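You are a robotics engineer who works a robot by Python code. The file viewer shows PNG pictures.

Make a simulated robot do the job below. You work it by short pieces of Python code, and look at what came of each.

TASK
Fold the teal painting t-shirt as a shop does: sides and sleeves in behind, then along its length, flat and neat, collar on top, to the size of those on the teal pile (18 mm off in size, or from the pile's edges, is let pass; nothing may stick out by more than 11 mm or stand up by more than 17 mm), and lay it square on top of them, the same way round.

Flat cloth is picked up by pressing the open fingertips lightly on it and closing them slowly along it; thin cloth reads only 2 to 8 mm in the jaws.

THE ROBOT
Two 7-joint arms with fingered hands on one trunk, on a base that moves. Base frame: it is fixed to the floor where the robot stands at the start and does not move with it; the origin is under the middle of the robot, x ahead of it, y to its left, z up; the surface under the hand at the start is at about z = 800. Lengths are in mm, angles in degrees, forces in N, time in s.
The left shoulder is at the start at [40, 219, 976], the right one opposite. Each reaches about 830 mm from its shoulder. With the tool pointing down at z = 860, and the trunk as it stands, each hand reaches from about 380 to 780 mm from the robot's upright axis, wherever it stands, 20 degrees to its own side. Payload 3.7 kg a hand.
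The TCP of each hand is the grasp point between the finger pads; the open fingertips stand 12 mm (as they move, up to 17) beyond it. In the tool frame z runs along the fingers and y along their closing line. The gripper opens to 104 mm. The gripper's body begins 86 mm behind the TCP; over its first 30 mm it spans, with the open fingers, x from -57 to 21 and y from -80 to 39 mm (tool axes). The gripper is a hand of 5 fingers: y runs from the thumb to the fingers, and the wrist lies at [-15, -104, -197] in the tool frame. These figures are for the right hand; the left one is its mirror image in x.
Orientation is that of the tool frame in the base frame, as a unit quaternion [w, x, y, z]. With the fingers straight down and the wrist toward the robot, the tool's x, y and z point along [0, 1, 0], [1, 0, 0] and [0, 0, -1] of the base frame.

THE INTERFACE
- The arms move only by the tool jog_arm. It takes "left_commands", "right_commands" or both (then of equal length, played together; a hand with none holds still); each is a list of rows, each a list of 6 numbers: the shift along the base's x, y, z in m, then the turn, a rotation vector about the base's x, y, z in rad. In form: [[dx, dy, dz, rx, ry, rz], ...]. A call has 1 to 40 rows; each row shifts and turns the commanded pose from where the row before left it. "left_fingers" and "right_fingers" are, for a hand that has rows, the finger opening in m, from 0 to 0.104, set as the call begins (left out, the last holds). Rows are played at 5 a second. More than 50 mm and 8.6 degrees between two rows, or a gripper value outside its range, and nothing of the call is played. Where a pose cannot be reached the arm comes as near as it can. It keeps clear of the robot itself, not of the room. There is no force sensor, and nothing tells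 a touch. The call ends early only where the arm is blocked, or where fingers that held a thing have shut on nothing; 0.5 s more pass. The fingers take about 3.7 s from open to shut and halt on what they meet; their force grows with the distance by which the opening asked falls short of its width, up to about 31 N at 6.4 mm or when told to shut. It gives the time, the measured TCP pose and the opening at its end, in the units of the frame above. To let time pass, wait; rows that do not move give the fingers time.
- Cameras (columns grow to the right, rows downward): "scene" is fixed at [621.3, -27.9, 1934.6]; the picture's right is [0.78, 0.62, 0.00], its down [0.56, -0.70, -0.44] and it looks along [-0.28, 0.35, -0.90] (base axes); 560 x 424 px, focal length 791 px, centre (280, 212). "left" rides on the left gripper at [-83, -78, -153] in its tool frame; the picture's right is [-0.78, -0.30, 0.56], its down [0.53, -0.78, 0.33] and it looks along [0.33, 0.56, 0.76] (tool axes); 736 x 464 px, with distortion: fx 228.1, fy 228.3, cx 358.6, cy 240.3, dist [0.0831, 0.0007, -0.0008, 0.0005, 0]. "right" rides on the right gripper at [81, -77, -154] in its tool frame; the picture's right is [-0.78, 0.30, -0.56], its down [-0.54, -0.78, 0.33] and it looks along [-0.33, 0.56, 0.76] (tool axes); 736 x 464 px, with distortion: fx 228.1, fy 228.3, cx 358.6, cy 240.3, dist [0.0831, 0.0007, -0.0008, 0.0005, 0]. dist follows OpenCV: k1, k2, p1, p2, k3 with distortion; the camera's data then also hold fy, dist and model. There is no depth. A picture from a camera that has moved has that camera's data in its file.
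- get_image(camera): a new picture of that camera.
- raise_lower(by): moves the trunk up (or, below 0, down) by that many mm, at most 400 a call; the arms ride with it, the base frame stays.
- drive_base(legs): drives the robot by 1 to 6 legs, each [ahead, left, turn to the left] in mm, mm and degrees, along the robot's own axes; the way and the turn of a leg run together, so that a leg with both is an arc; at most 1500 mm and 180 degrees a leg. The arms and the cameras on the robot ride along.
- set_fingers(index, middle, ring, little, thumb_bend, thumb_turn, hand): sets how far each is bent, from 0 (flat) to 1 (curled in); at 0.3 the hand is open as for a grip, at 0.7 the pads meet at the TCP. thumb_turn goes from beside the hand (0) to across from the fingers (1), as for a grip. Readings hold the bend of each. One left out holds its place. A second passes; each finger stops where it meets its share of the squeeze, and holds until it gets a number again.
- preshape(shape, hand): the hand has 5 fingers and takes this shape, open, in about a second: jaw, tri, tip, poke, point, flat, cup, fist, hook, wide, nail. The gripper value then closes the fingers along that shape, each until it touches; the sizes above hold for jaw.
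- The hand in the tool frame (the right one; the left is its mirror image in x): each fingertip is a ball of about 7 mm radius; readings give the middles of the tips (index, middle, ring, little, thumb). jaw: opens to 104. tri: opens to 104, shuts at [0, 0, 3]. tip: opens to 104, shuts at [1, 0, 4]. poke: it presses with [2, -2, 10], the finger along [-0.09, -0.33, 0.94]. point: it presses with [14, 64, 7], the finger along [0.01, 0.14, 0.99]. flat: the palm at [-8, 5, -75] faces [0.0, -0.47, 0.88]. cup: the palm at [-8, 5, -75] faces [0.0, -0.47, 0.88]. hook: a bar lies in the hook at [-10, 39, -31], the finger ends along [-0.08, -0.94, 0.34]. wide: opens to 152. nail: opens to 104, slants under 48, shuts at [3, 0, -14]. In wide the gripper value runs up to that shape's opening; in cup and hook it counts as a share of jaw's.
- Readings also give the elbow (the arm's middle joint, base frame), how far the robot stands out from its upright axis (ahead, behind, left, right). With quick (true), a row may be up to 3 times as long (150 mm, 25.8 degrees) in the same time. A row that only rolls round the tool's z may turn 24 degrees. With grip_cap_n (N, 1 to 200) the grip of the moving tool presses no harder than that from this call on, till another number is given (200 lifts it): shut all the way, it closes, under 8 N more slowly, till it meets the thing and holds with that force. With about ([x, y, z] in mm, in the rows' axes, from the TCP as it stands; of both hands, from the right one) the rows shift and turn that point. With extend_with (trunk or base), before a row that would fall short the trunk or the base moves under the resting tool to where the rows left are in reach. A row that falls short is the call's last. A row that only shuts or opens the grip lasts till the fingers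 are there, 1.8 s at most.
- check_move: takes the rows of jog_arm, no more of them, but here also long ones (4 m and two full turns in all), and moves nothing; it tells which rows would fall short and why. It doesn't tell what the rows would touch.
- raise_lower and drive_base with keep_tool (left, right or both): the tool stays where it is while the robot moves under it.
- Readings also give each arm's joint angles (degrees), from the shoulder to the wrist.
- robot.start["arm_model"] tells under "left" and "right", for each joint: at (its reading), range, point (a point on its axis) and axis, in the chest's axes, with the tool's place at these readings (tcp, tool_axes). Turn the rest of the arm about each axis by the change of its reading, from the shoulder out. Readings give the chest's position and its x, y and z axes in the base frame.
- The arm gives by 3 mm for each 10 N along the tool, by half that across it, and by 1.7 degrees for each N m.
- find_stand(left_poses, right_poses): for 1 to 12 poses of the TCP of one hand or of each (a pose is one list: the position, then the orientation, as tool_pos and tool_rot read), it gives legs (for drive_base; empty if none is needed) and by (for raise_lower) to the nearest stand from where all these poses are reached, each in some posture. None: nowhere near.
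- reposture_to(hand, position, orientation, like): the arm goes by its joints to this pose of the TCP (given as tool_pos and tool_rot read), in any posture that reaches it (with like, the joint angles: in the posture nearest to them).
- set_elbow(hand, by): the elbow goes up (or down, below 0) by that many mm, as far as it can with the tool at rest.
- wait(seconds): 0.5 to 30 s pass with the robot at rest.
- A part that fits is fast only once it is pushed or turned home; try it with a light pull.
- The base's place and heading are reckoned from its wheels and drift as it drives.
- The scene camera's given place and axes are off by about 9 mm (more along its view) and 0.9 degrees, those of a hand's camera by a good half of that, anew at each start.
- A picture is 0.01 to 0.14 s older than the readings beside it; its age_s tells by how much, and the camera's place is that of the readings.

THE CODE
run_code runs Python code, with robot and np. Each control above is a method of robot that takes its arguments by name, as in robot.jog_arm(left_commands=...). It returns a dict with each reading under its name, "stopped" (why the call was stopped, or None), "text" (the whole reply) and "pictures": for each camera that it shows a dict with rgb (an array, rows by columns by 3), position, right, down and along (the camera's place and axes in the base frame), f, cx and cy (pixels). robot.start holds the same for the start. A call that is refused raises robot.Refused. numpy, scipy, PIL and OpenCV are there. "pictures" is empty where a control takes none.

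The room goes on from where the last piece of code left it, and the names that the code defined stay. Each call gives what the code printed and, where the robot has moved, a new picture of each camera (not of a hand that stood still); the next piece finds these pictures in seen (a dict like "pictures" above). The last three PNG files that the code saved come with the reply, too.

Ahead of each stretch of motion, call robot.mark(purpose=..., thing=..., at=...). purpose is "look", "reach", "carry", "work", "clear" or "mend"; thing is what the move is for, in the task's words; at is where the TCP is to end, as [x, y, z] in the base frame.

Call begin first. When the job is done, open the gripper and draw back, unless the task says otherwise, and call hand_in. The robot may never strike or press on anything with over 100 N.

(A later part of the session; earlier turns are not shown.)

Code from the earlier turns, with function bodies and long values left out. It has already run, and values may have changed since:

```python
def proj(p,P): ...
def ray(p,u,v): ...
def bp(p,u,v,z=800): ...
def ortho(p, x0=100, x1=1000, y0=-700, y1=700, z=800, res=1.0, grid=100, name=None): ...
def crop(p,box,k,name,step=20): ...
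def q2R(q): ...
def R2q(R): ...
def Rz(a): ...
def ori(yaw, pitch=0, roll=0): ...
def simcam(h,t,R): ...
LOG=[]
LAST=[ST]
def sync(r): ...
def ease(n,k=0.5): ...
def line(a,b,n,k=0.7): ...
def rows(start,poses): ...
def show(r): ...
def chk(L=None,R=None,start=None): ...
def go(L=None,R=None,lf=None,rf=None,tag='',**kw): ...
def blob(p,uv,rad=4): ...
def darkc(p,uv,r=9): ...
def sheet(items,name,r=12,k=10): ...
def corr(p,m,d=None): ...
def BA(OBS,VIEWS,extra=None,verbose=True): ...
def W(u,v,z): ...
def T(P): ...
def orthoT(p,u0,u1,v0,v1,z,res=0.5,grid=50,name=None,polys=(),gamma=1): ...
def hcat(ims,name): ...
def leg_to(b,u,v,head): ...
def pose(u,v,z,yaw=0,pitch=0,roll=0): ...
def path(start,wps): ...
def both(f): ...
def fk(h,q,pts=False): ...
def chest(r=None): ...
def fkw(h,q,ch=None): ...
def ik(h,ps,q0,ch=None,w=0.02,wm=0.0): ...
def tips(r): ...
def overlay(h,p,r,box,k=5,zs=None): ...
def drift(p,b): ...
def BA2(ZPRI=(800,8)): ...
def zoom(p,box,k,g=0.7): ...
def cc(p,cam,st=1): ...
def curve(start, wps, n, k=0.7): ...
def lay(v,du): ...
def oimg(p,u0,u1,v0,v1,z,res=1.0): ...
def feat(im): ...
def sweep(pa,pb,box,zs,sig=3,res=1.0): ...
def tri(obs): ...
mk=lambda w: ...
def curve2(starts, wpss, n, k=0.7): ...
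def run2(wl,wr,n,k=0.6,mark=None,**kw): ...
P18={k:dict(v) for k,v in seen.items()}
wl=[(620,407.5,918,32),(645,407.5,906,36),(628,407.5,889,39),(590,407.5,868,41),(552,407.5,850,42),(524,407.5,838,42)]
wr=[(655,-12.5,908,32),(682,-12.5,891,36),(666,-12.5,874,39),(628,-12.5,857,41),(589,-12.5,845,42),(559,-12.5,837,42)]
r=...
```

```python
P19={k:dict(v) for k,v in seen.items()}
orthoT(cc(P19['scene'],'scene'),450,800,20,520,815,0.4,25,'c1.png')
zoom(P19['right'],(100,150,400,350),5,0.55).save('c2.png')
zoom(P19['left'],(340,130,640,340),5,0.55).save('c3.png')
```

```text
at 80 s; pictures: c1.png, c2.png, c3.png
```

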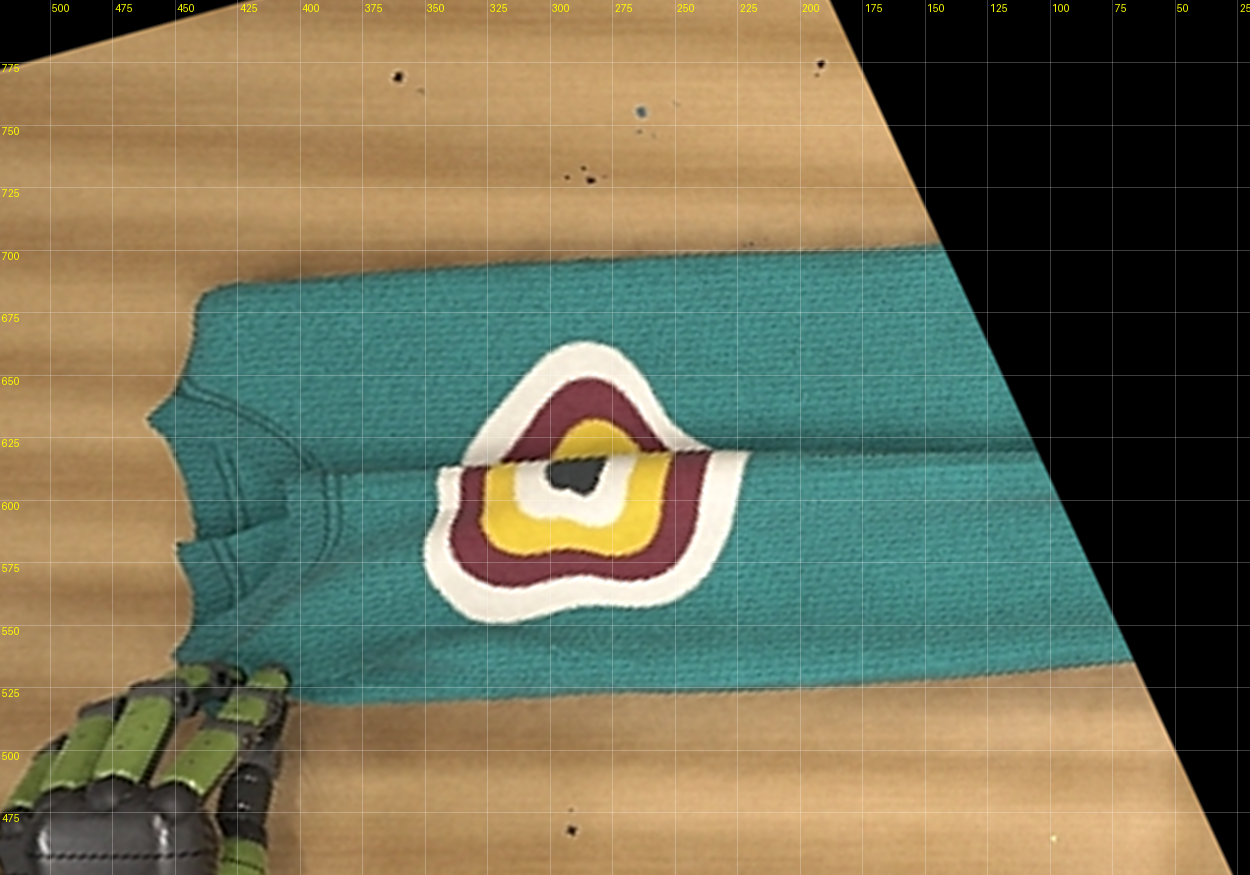

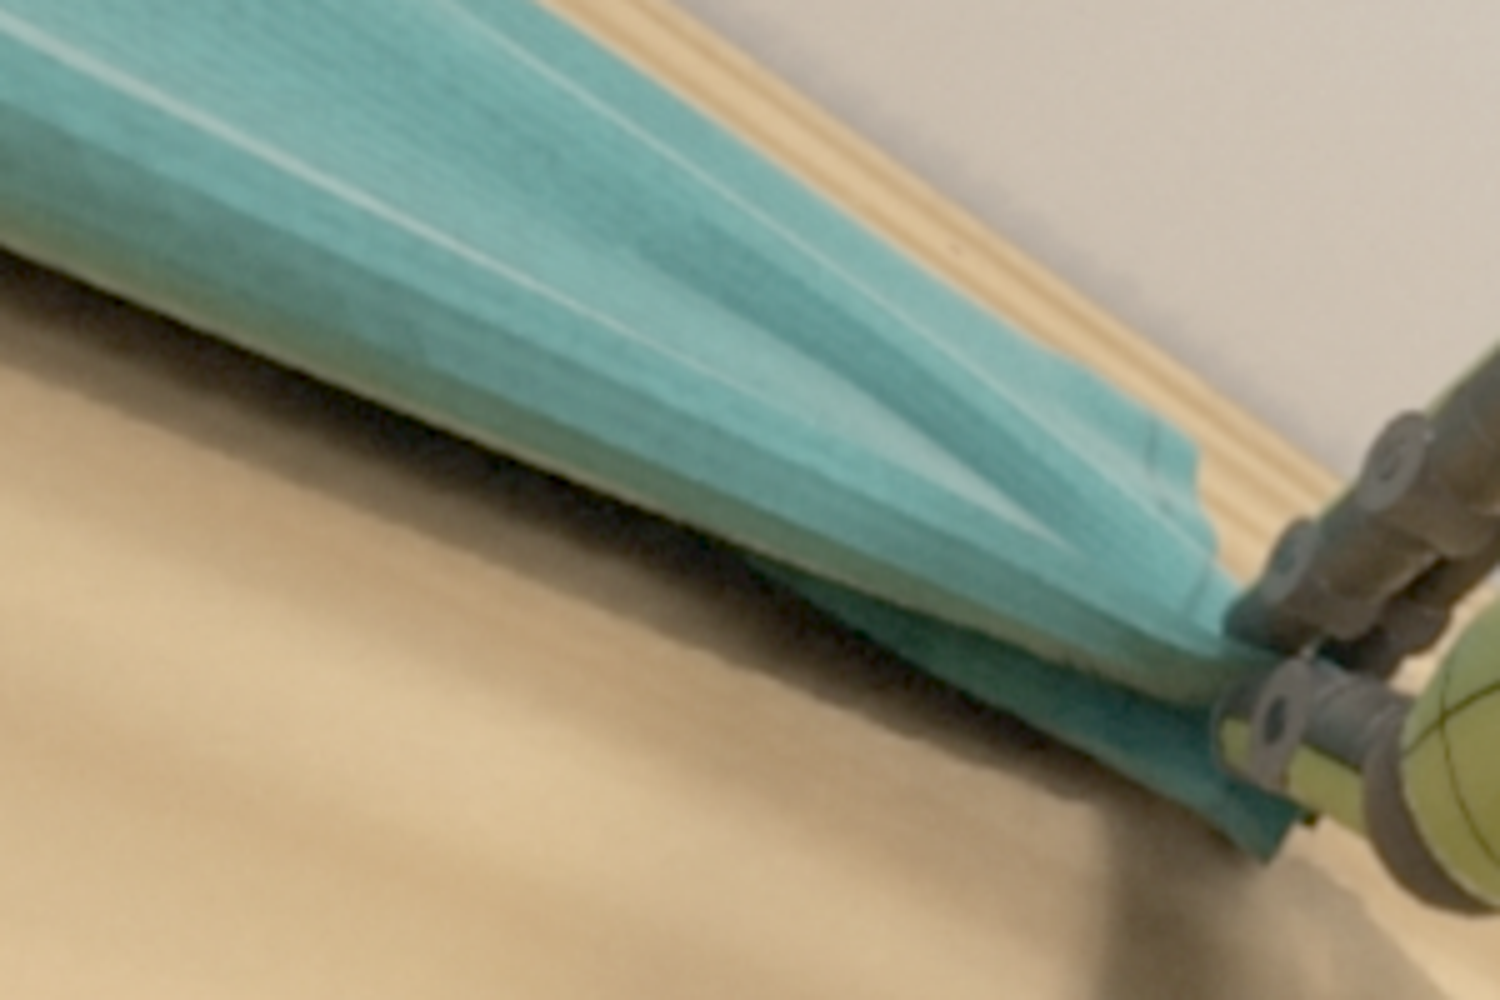

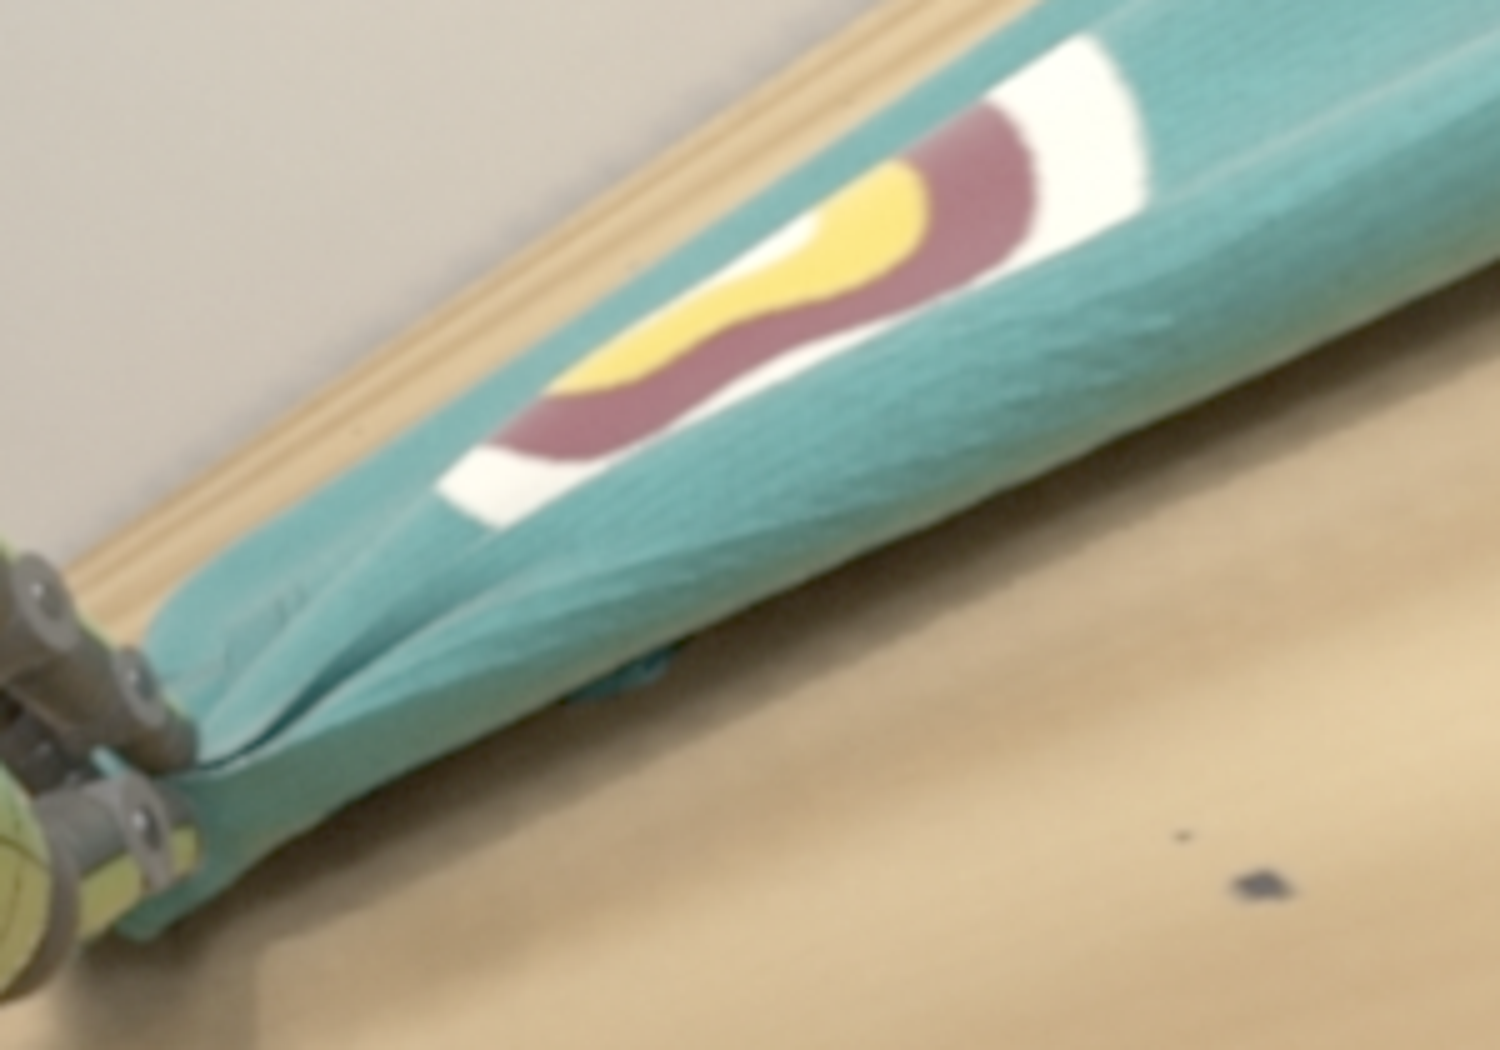

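```python
wl=[(540,407.5,880,38),(590,408,935,31),(665,408,988,22),(735,408,1002,18),(742,408,980,20),(690,408,944,25),(648,407.5,903,32),(600,407.5,872,38),(560,407.5,852,41),(540,407.5,844,42)]
wr=[(576,-12.5,880,38),(626,-13,935,31),(700,-13,988,22),(765,-13,1002,18),(772,-13,978,20),(724,-13,938,25),(684,-12.5,892,32),(637,-12.5,862,38),(597,-12.5,848,41),(576,-12.5,842,42)]
r=run2(mk(wl),mk(wr),34,k=0.4,mark=("mend","teal painting t-shirt, take out the pleat and lay the near fold again"),tag='lay2e')
```

```text
right hand would fall short: row 16, 17 (row 16: the arm is stretched; short by 7.0 mm and 0.0 degrees; another posture of the arm reaches the last pose; with extend_with the robot looks for a place from which the rows are in reach)
left fingertips at the last pose, as now bent (base frame): [[434.0, 521.0, 845.0], [429.0, 538.0, 842.0], [418.0, 553.0, 844.0], [408.0, 566.0, 854.0], [422.0, 524.0, 836.0]]
right fingertips at the last pose, as now bent (base frame): [[565.0, 134.0, 841.0], [567.0, 118.0, 840.0], [568.0, 100.0, 842.0], [565.0, 83.0, 853.0], [556.0, 126.0, 833.0]]
at 84 s; pictures: scene
```

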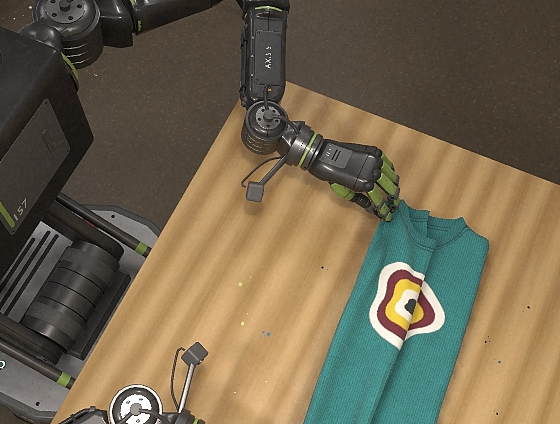

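```python
wl=[(540,407.5,880,40),(590,408,935,36),(665,408,988,32),(735,408,1002,30),(742,408,980,30),(690,408,944,31),(648,407.5,903,34),(600,407.5,872,38),(560,407.5,852,41),(540,407.5,844,42)]
wr=[(576,-12.5,880,40),(626,-13,935,36),(700,-13,988,32),(765,-13,1002,30),(772,-13,978,30),(724,-13,938,31),(684,-12.5,892,34),(637,-12.5,862,38),(597,-12.5,848,41),(576,-12.5,842,42)]
r=run2(mk(wl),mk(wr),34,k=0.4,mark=("mend","teal painting t-shirt, take out the pleat and lay the near fold again"),tag='lay2e')
```

```text
t 96.3 stopped None base [-98.4, 184.6, 14.2] chest [-98.0, 185.9, 972.9]
  left [425.0, 525.6, 844.5] [0.221, 0.573, 0.737, 0.28] w 0.0 j [82.8, 55.7, -91.4, 119.0, 3.0, -63.3, 89.8] elb [12.0, 698.1, 948.2]
  right [561.8, 126.9, 842.3] [0.221, 0.575, 0.736, 0.282] w 0.0 j [80.0, 54.4, -87.5, 110.8, 3.5, -56.8, 86.5] elb [245.1, -208.1, 938.9]
   err left [-0.4 -0.4  0.5]   err right [-0.1 -0.3  0.3]
left tcp [539.5 407.2 844.5] bend [0.67, 0.7, 0.72, 0.72, 0.7, 1.0] 
   tool [[-7.3, 6.4, 5.0], [10.9, 4.0, 6.2], [28.1, 0.8, -0.7], [42.5, 2.3, -12.0], [-1.7, -7.7, 4.3]] 
   lowest z [838.1 835.5 838.4 847.8 829.2]
right tcp [575.8 -12.8 842.3] bend [0.7, 0.71, 0.72, 0.72, 0.69, 1.0] 
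   tool [[5.8, 2.9, 4.2], [-10.2, 0.9, 4.3], [-27.2, -0.2, 0.3], [-42.8, 1.3, -12.9], [1.5, -9.4, 2.9]] 
   lowest z [834.1 832.7 835.  845.8 826.9]
at 97 s; pictures: scene, right, left
```

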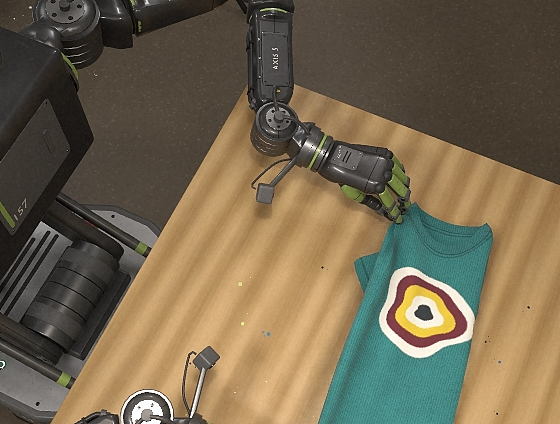

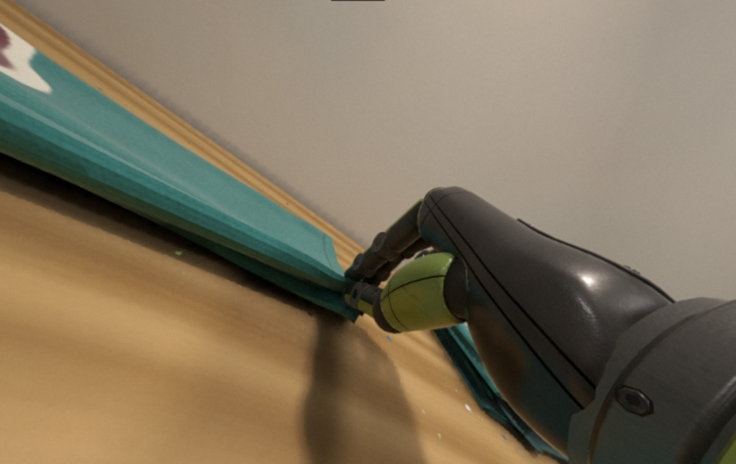

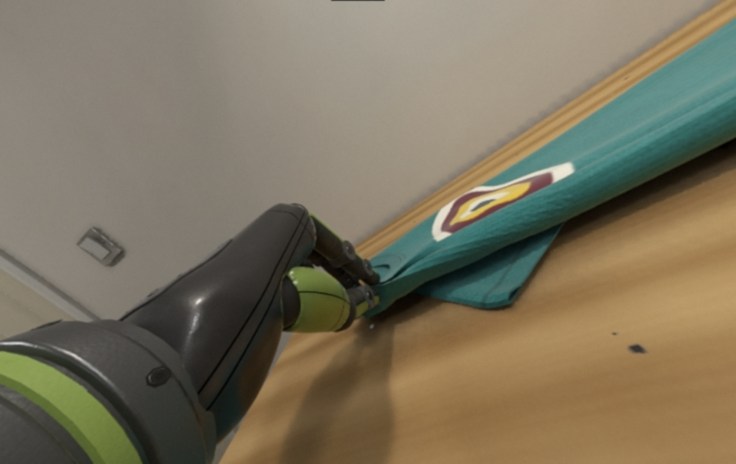

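```python
P20={k:dict(v) for k,v in seen.items()}
orthoT(cc(P20['scene'],'scene'),450,800,20,520,812,0.4,25,'c1.png')
zoom(P20['right'],(100,150,400,350),5,0.55).save('c2.png')
```

```text
at 97 s; pictures: c1.png, c2.png
```

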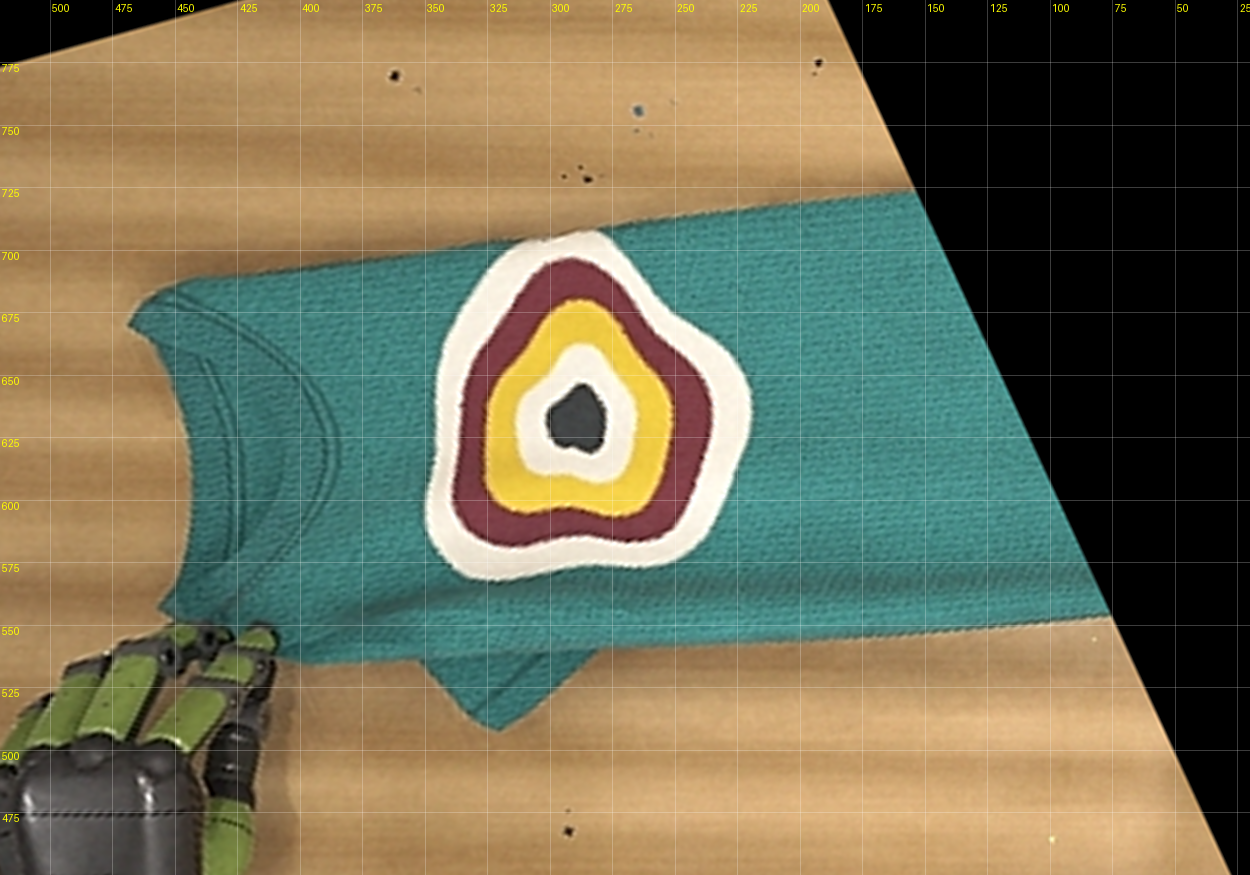

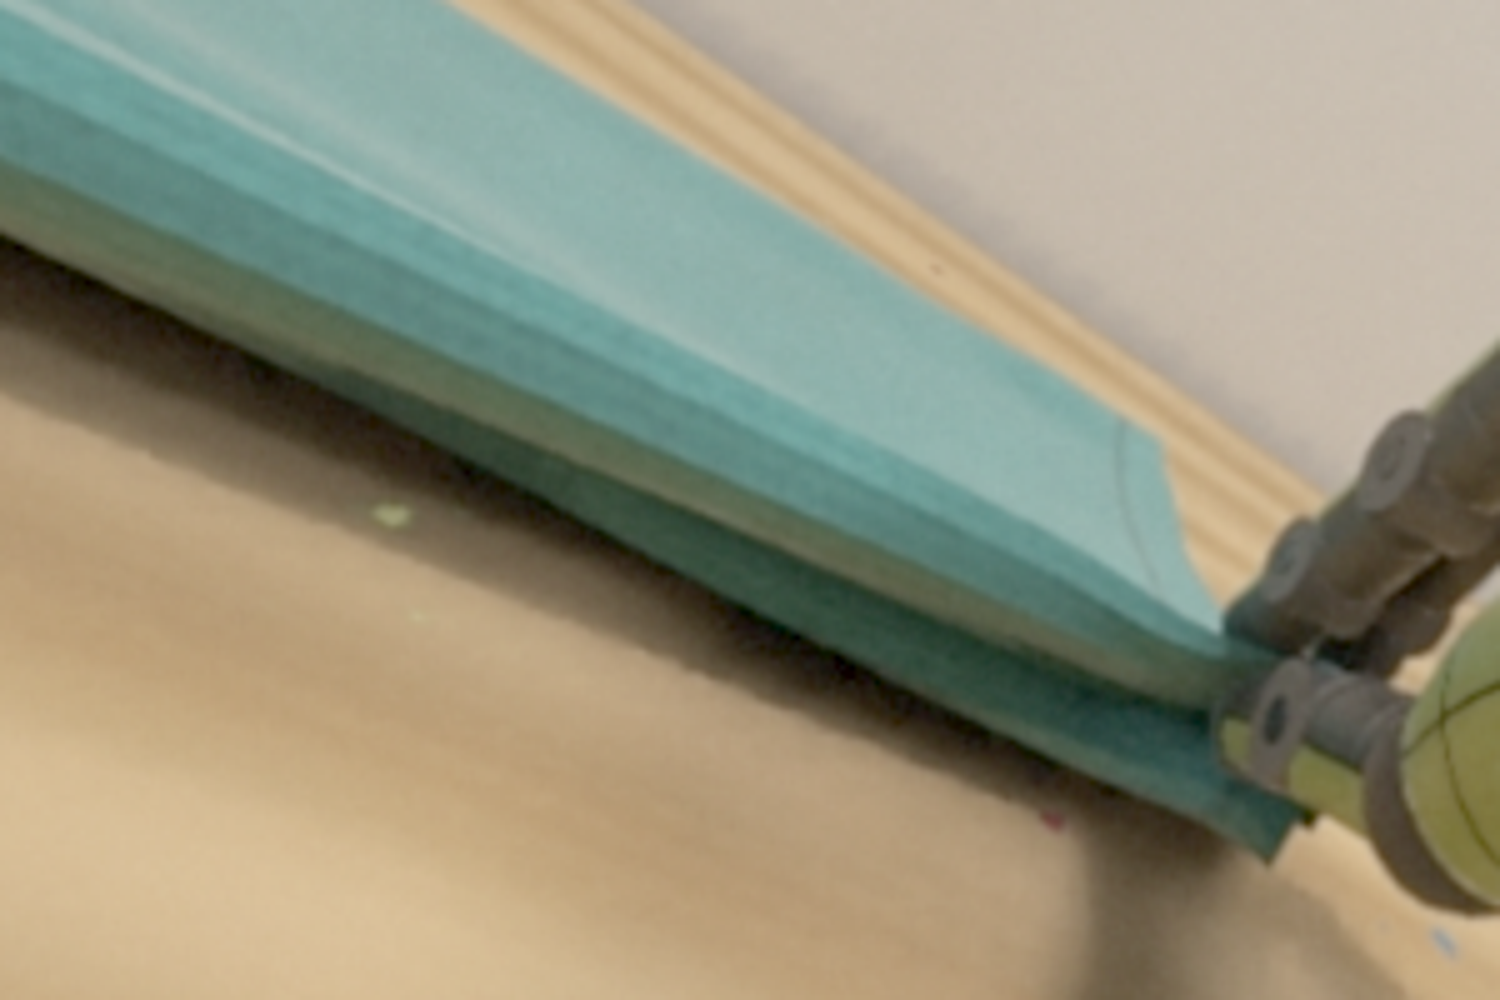

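```python
print(T(bp(cc(P20['right'],'right'),332,238,815)))
wl=[(562,407.5,880,39),(598,407.5,922,34),(585,407.5,930,32)]
wr=[(602,-12,880,39),(650,-11,922,34),(645,-10.5,930,32)]
r=run2(mk(wl),mk(wr),12,k=0.6,mark=("mend","teal painting t-shirt, roll the far fold out to the pile's width"),tag='roll1')
```

```text
[739.69933704 -20.75298698 815.        ]
t 100.1 stopped None base [-98.4, 184.6, 14.2] chest [-97.5, 185.9, 974.2]
  left [468.8, 536.7, 930.3] [0.17, 0.592, 0.758, 0.216] w 0.0 j [98.3, 49.0, -88.0, 104.0, 35.8, -60.8, 69.3] elb [43.9, 681.1, 1007.9]
  right [628.5, 145.0, 929.7] [0.171, 0.592, 0.758, 0.216] w 0.0 j [98.0, 43.5, -89.4, 88.2, 38.4, -52.1, 63.3] elb [277.1, -156.0, 1009.0]
   err left [-0.2 -0.2  0.3]   err right [ 0.1 -0.9 -0.3]
left tcp [584.7 407.3 930.3] bend [0.67, 0.7, 0.72, 0.72, 0.7, 1.0] 
   tool [[-7.3, 6.4, 5.0], [10.9, 4.0, 6.2], [28.1, 0.8, -0.7], [42.5, 2.3, -12.0], [-1.7, -7.7, 4.3]] 
   lowest z [922.5 920.1 924.3 934.6 915.6]
right tcp [644.9 -11.4 929.7] bend [0.7, 0.71, 0.72, 0.72, 0.69, 1.0] 
   tool [[5.8, 2.9, 4.2], [-10.2, 0.9, 4.3], [-27.2, -0.2, 0.3], [-42.8, 1.3, -12.9], [1.5, -9.4, 2.9]] 
   lowest z [920.7 919.6 922.4 934.5 915.3]
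at 101 s; pictures: scene, right, left
```

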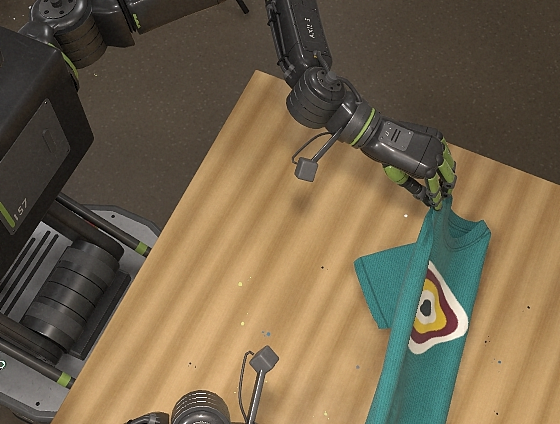

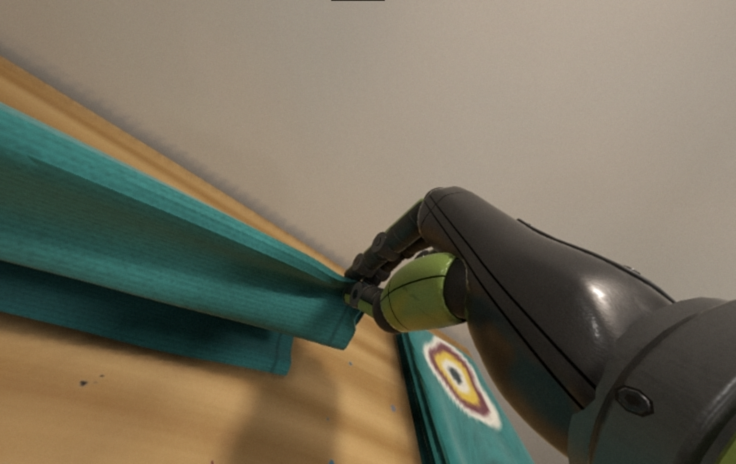

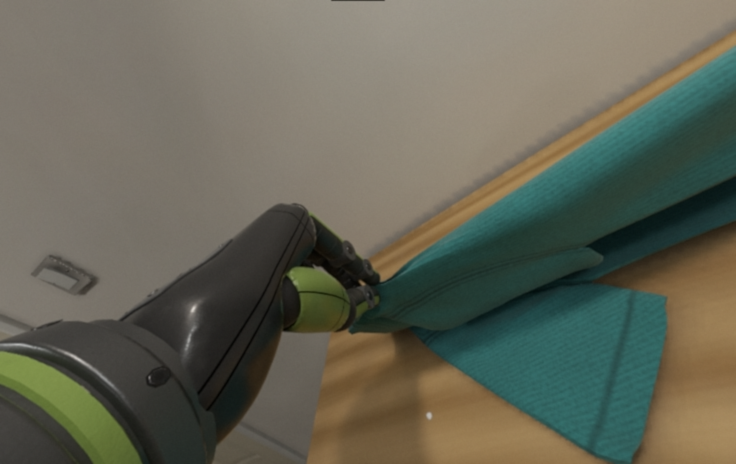

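```python
P21={k:dict(v) for k,v in seen.items()}
orthoT(cc(P21['scene'],'scene'),450,800,20,520,812,0.4,25,'c1.png')
hcat([zoom(P21['left'],(340,200,700,460),2.5,0.6),zoom(P21['right'],(100,200,400,400),2.5,0.6)],'c2.png')
print(T(bp(cc(P21['right'],'right'),287,376,806)))
```

```text
[637.66931811 -27.32283747 806.        ]
at 101 s; pictures: c1.png, c2.png
```

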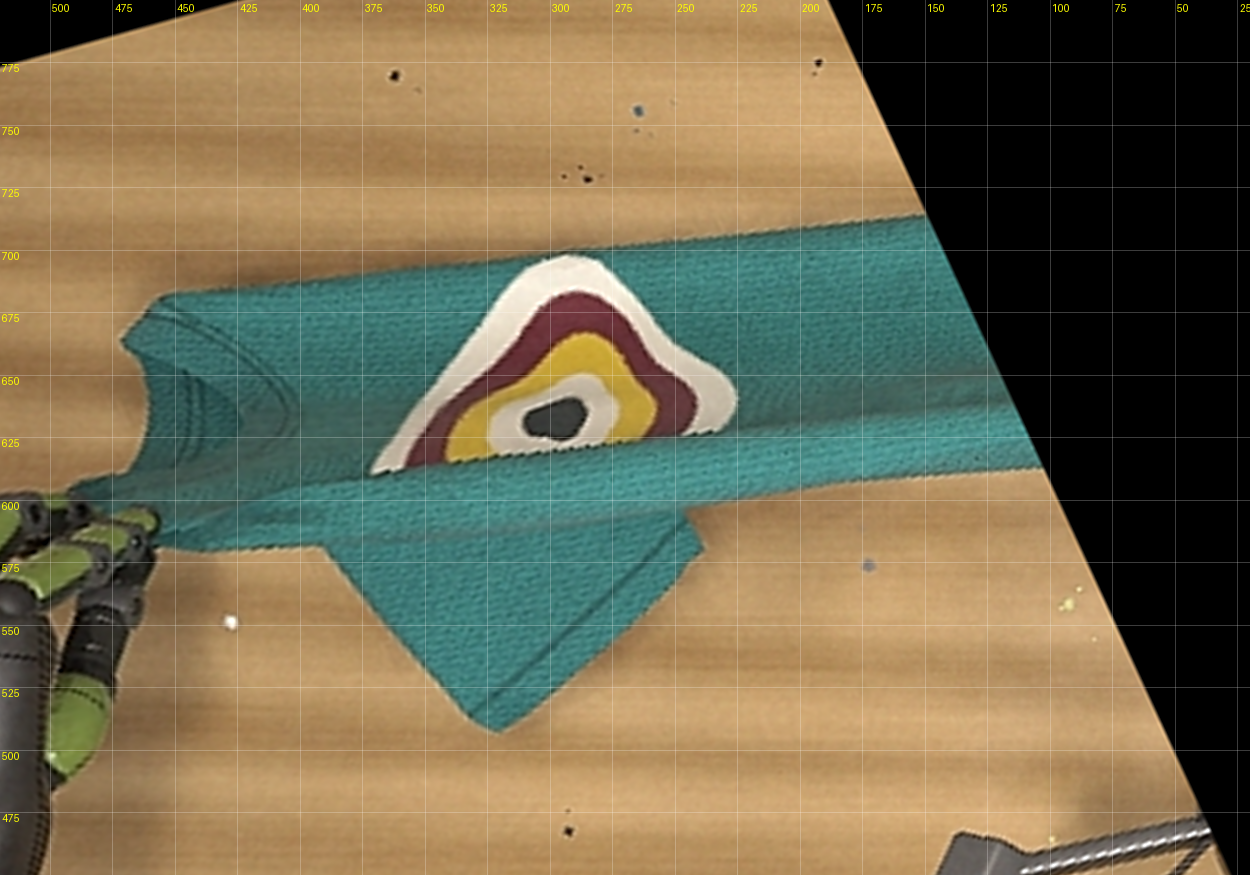

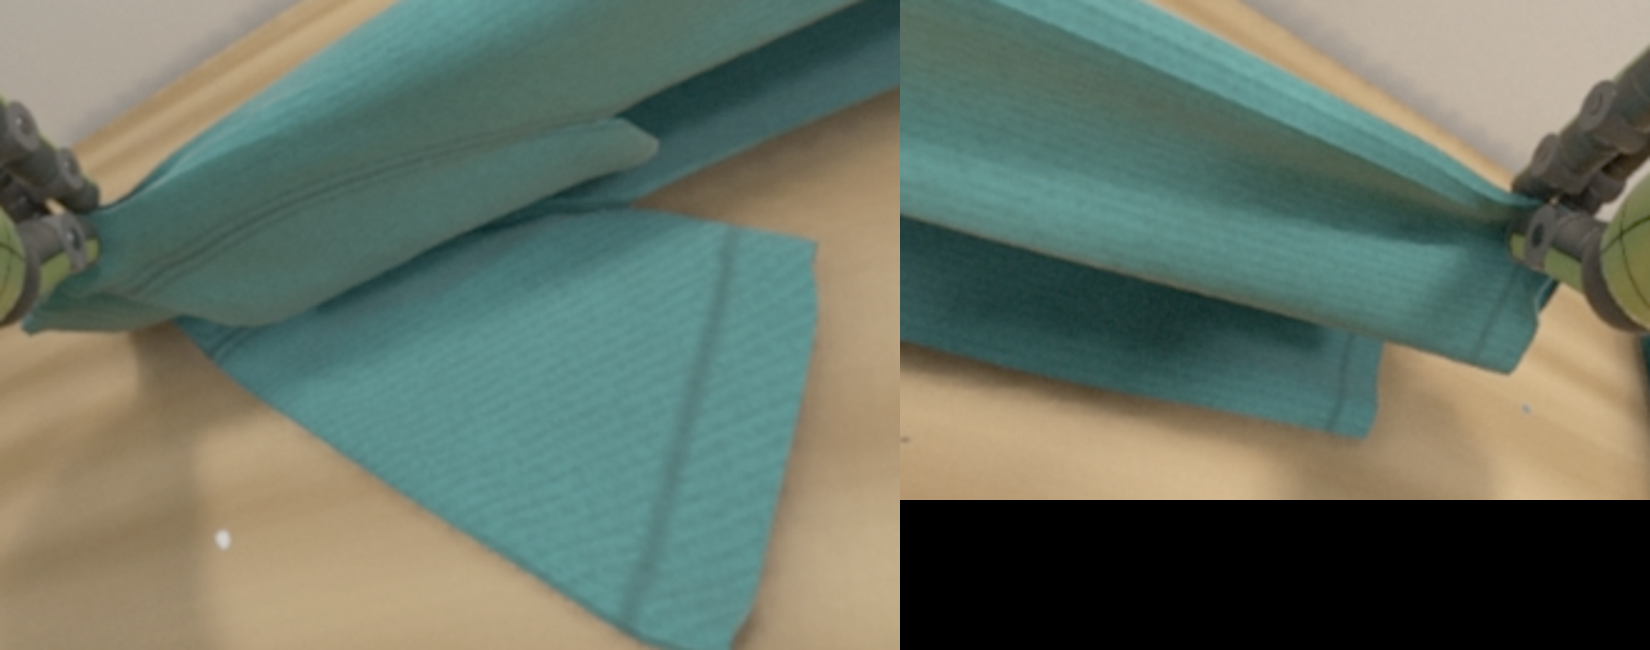

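```python
r=run2(mk([(551,407.5,931,33)]),mk([(612,-10.5,930,33)]),6,k=0.8,mark=("work","teal painting t-shirt, roll the far fold out to the pile's width"),tag='roll2')
P22={c:robot.get_image(camera=c)['pictures'][c] for c in('scene','right','left')}
orthoT(cc(P22['scene'],'scene'),450,800,20,520,812,0.4,25,'c1.png')
hcat([zoom(P22['left'],(340,200,700,460),2.5,0.6),zoom(P22['right'],(100,200,400,400),2.5,0.6)],'c2.png')
```

```text
t 102.0 stopped None base [-98.4, 184.6, 14.2] chest [-97.8, 185.9, 974.3]
  left [435.9, 528.6, 931.3] [0.177, 0.59, 0.756, 0.223] w 0.0 j [97.8, 52.9, -86.9, 112.7, 33.5, -64.9, 72.3] elb [25.9, 692.2, 1003.9]
  right [597.0, 137.4, 930.6] [0.173, 0.591, 0.755, 0.225] w 0.0 j [97.4, 48.0, -88.1, 97.7, 35.4, -56.1, 67.1] elb [266.0, -178.1, 1005.2]
   err left [-0.1 -0.1  0.3]   err right [ 0.6 -0.5  0.6]
left tcp [550.8 407.4 931.3] bend [0.67, 0.7, 0.72, 0.72, 0.7, 1.0] 
   tool [[-7.3, 6.4, 5.0], [10.9, 4.0, 6.2], [28.1, 0.8, -0.7], [42.5, 2.3, -12.0], [-1.7, -7.7, 4.3]] 
   lowest z [923.6 921.2 925.2 935.4 916.5]
right tcp [612.5 -11.1 930.6] bend [0.7, 0.71, 0.72, 0.72, 0.69, 1.0] 
   tool [[5.8, 2.9, 4.2], [-10.2, 0.9, 4.3], [-27.2, -0.2, 0.3], [-42.8, 1.3, -12.9], [1.5, -9.4, 2.9]] 
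   lowest z [921.7 920.4 923.1 934.9 916.1]
at 103 s; pictures: scene, right, left, c1.png, c2.png
```

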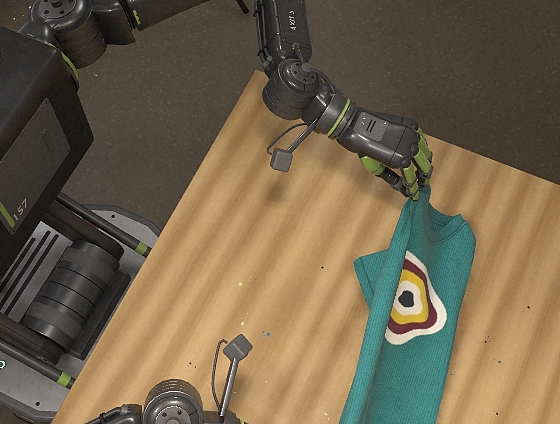

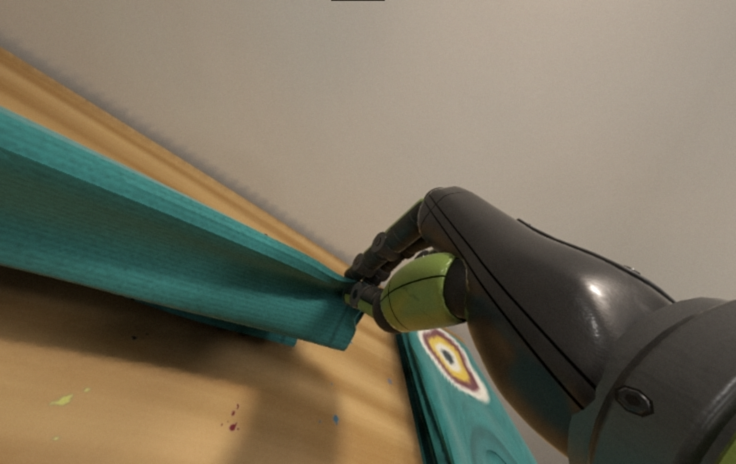

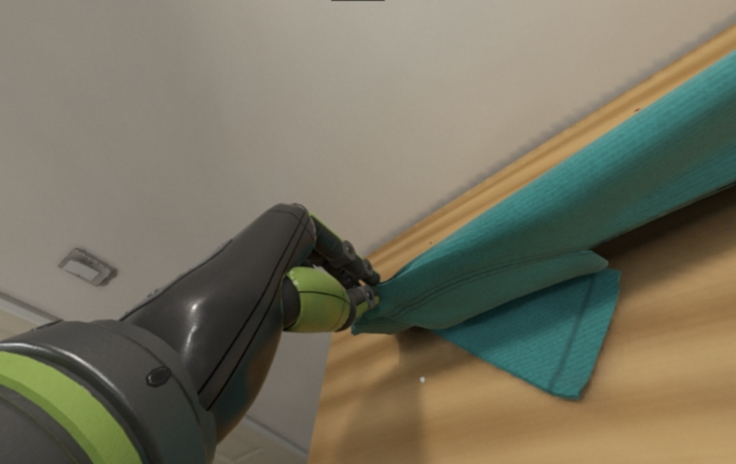

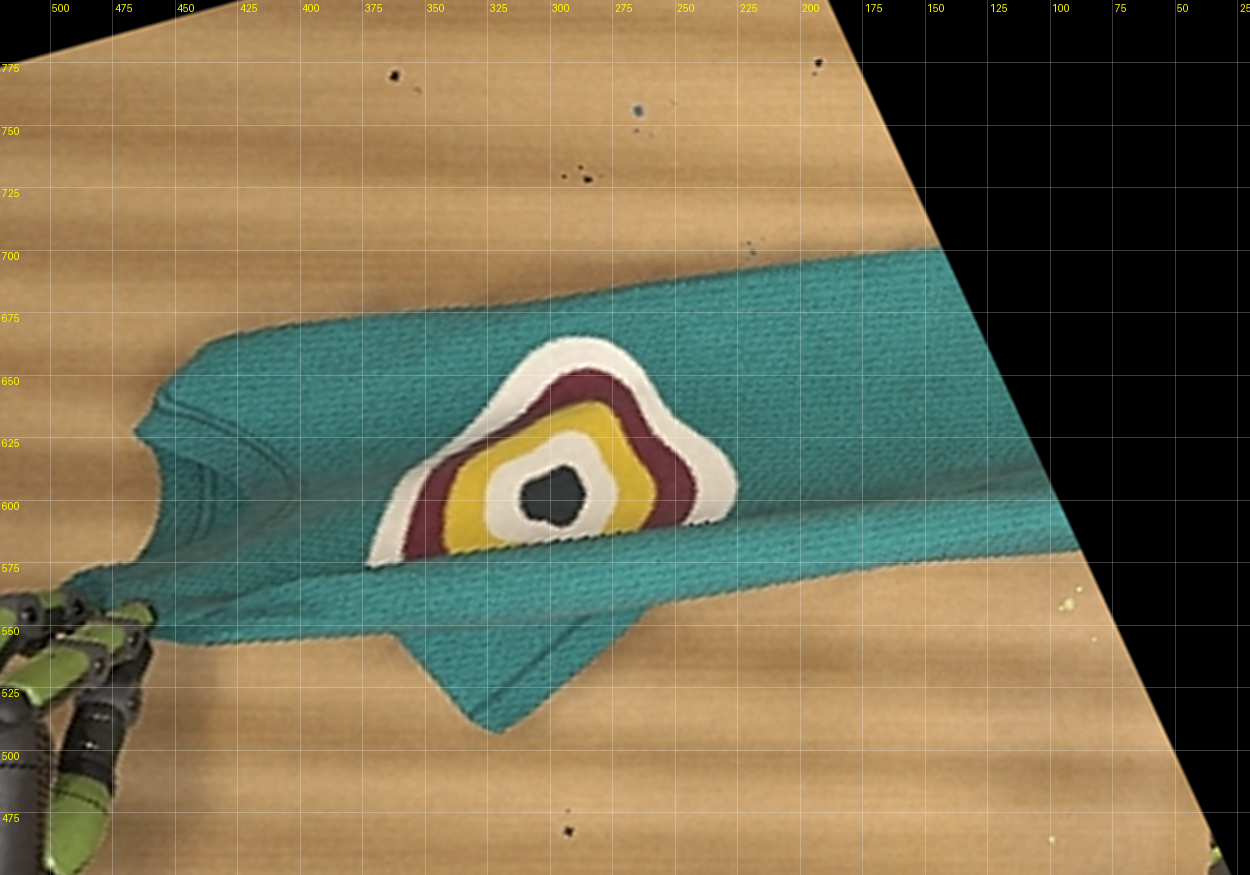

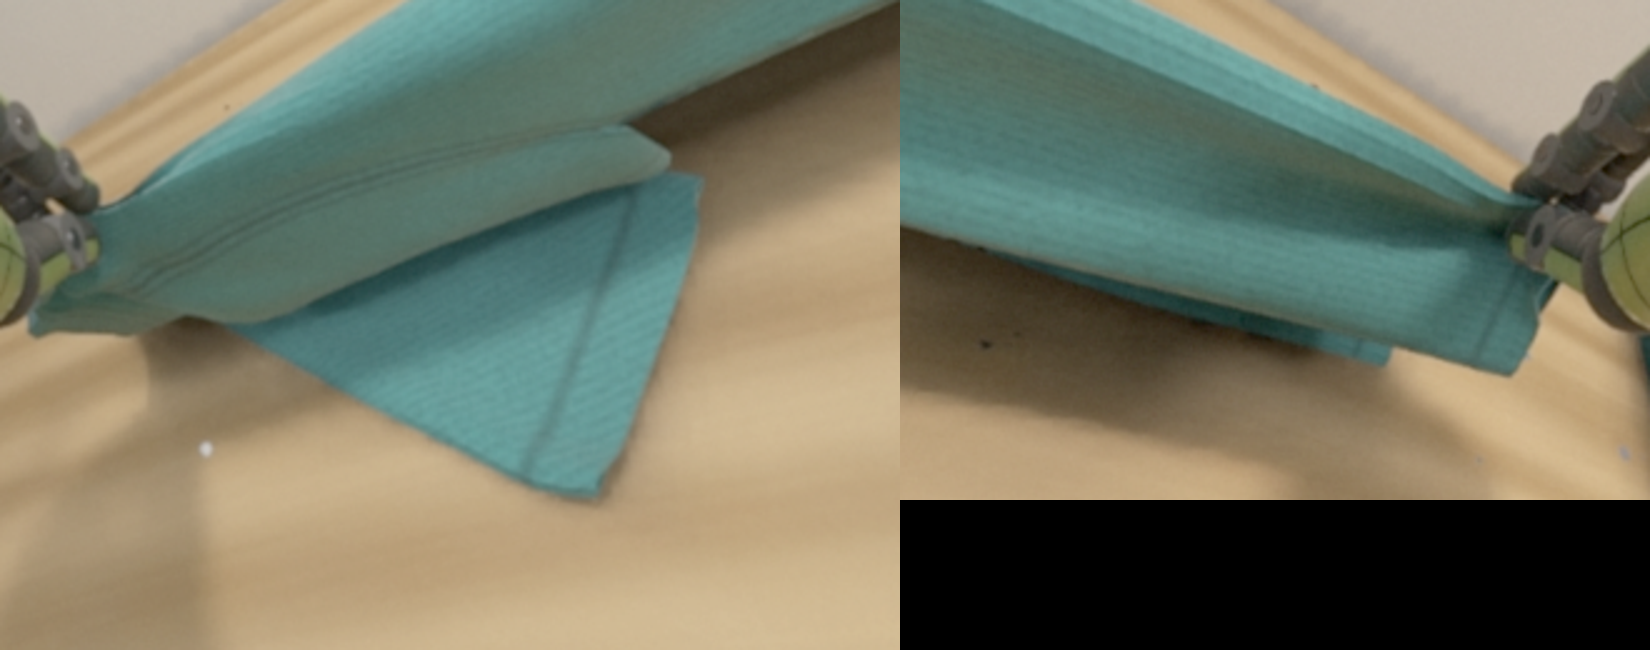

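```python
wl=[(542,407.5,905,36),(526,407.5,880,39),(500,407.5,858,41),(476,407.5,844,42),(454,407.5,836,42)]
wr=[(604,-10.5,900,36),(588,-10.5,873,39),(562,-10.5,852,41),(537,-10.5,841,42),(514,-10.5,835,42)]
r=run2(mk(wl),mk(wr),15,k=0.6,mark=("work","teal painting t-shirt, lay the near fold down"),tag='lay2f')
def snap():
    return {c:robot.get_image(camera=c)['pictures'][c] for c in('scene','right','left')}
if r:
    P23=snap()
    orthoT(cc(P23['scene'],'scene'),380,760,-20,520,812,0.4,25,'c1.png')
    hcat([zoom(P23['left'],(340,130,640,340),2.5,0.55),zoom(P23['right'],(100,150,400,350),2.5,0.55)],'c2.png')
```

```text
t 106.1 stopped None base [-98.4, 184.6, 14.2] chest [-98.5, 185.8, 974.8]
  left [341.9, 505.1, 836.1] [0.22, 0.574, 0.736, 0.284] w 0.0 j [80.5, 62.9, -94.6, 136.8, -2.8, -73.9, 92.8] elb [-26.2, 711.9, 947.0]
  right [501.2, 113.5, 834.8] [0.218, 0.576, 0.736, 0.28] w 0.0 j [79.4, 60.4, -90.5, 124.3, 0.4, -64.1, 90.2] elb [224.1, -233.0, 942.9]
   err left [-0.  -0.1  0.1]   err right [-0.1 -0.7 -0.2]
left tcp [453.9 407.4 836.1] bend [0.67, 0.7, 0.72, 0.72, 0.7, 1.0] 
   tool [[-7.3, 6.4, 5.0], [10.9, 4.0, 6.2], [28.1, 0.8, -0.7], [42.5, 2.3, -12.0], [-1.0, -7.6, 3.6]] 
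   lowest z [829.7 827.2 830.2 839.6 821.3]
right tcp [513.8 -11.1 834.8] bend [0.7, 0.71, 0.72, 0.72, 0.69, 1.0] 
   tool [[5.8, 2.9, 4.2], [-10.2, 0.9, 4.3], [-27.2, -0.2, 0.3], [-42.8, 1.3, -12.9], [1.5, -9.4, 2.9]] 
   lowest z [826.6 825.2 827.4 838.2 819.4]
at 106 s; pictures: scene, right, left, c1.png, c2.png
```

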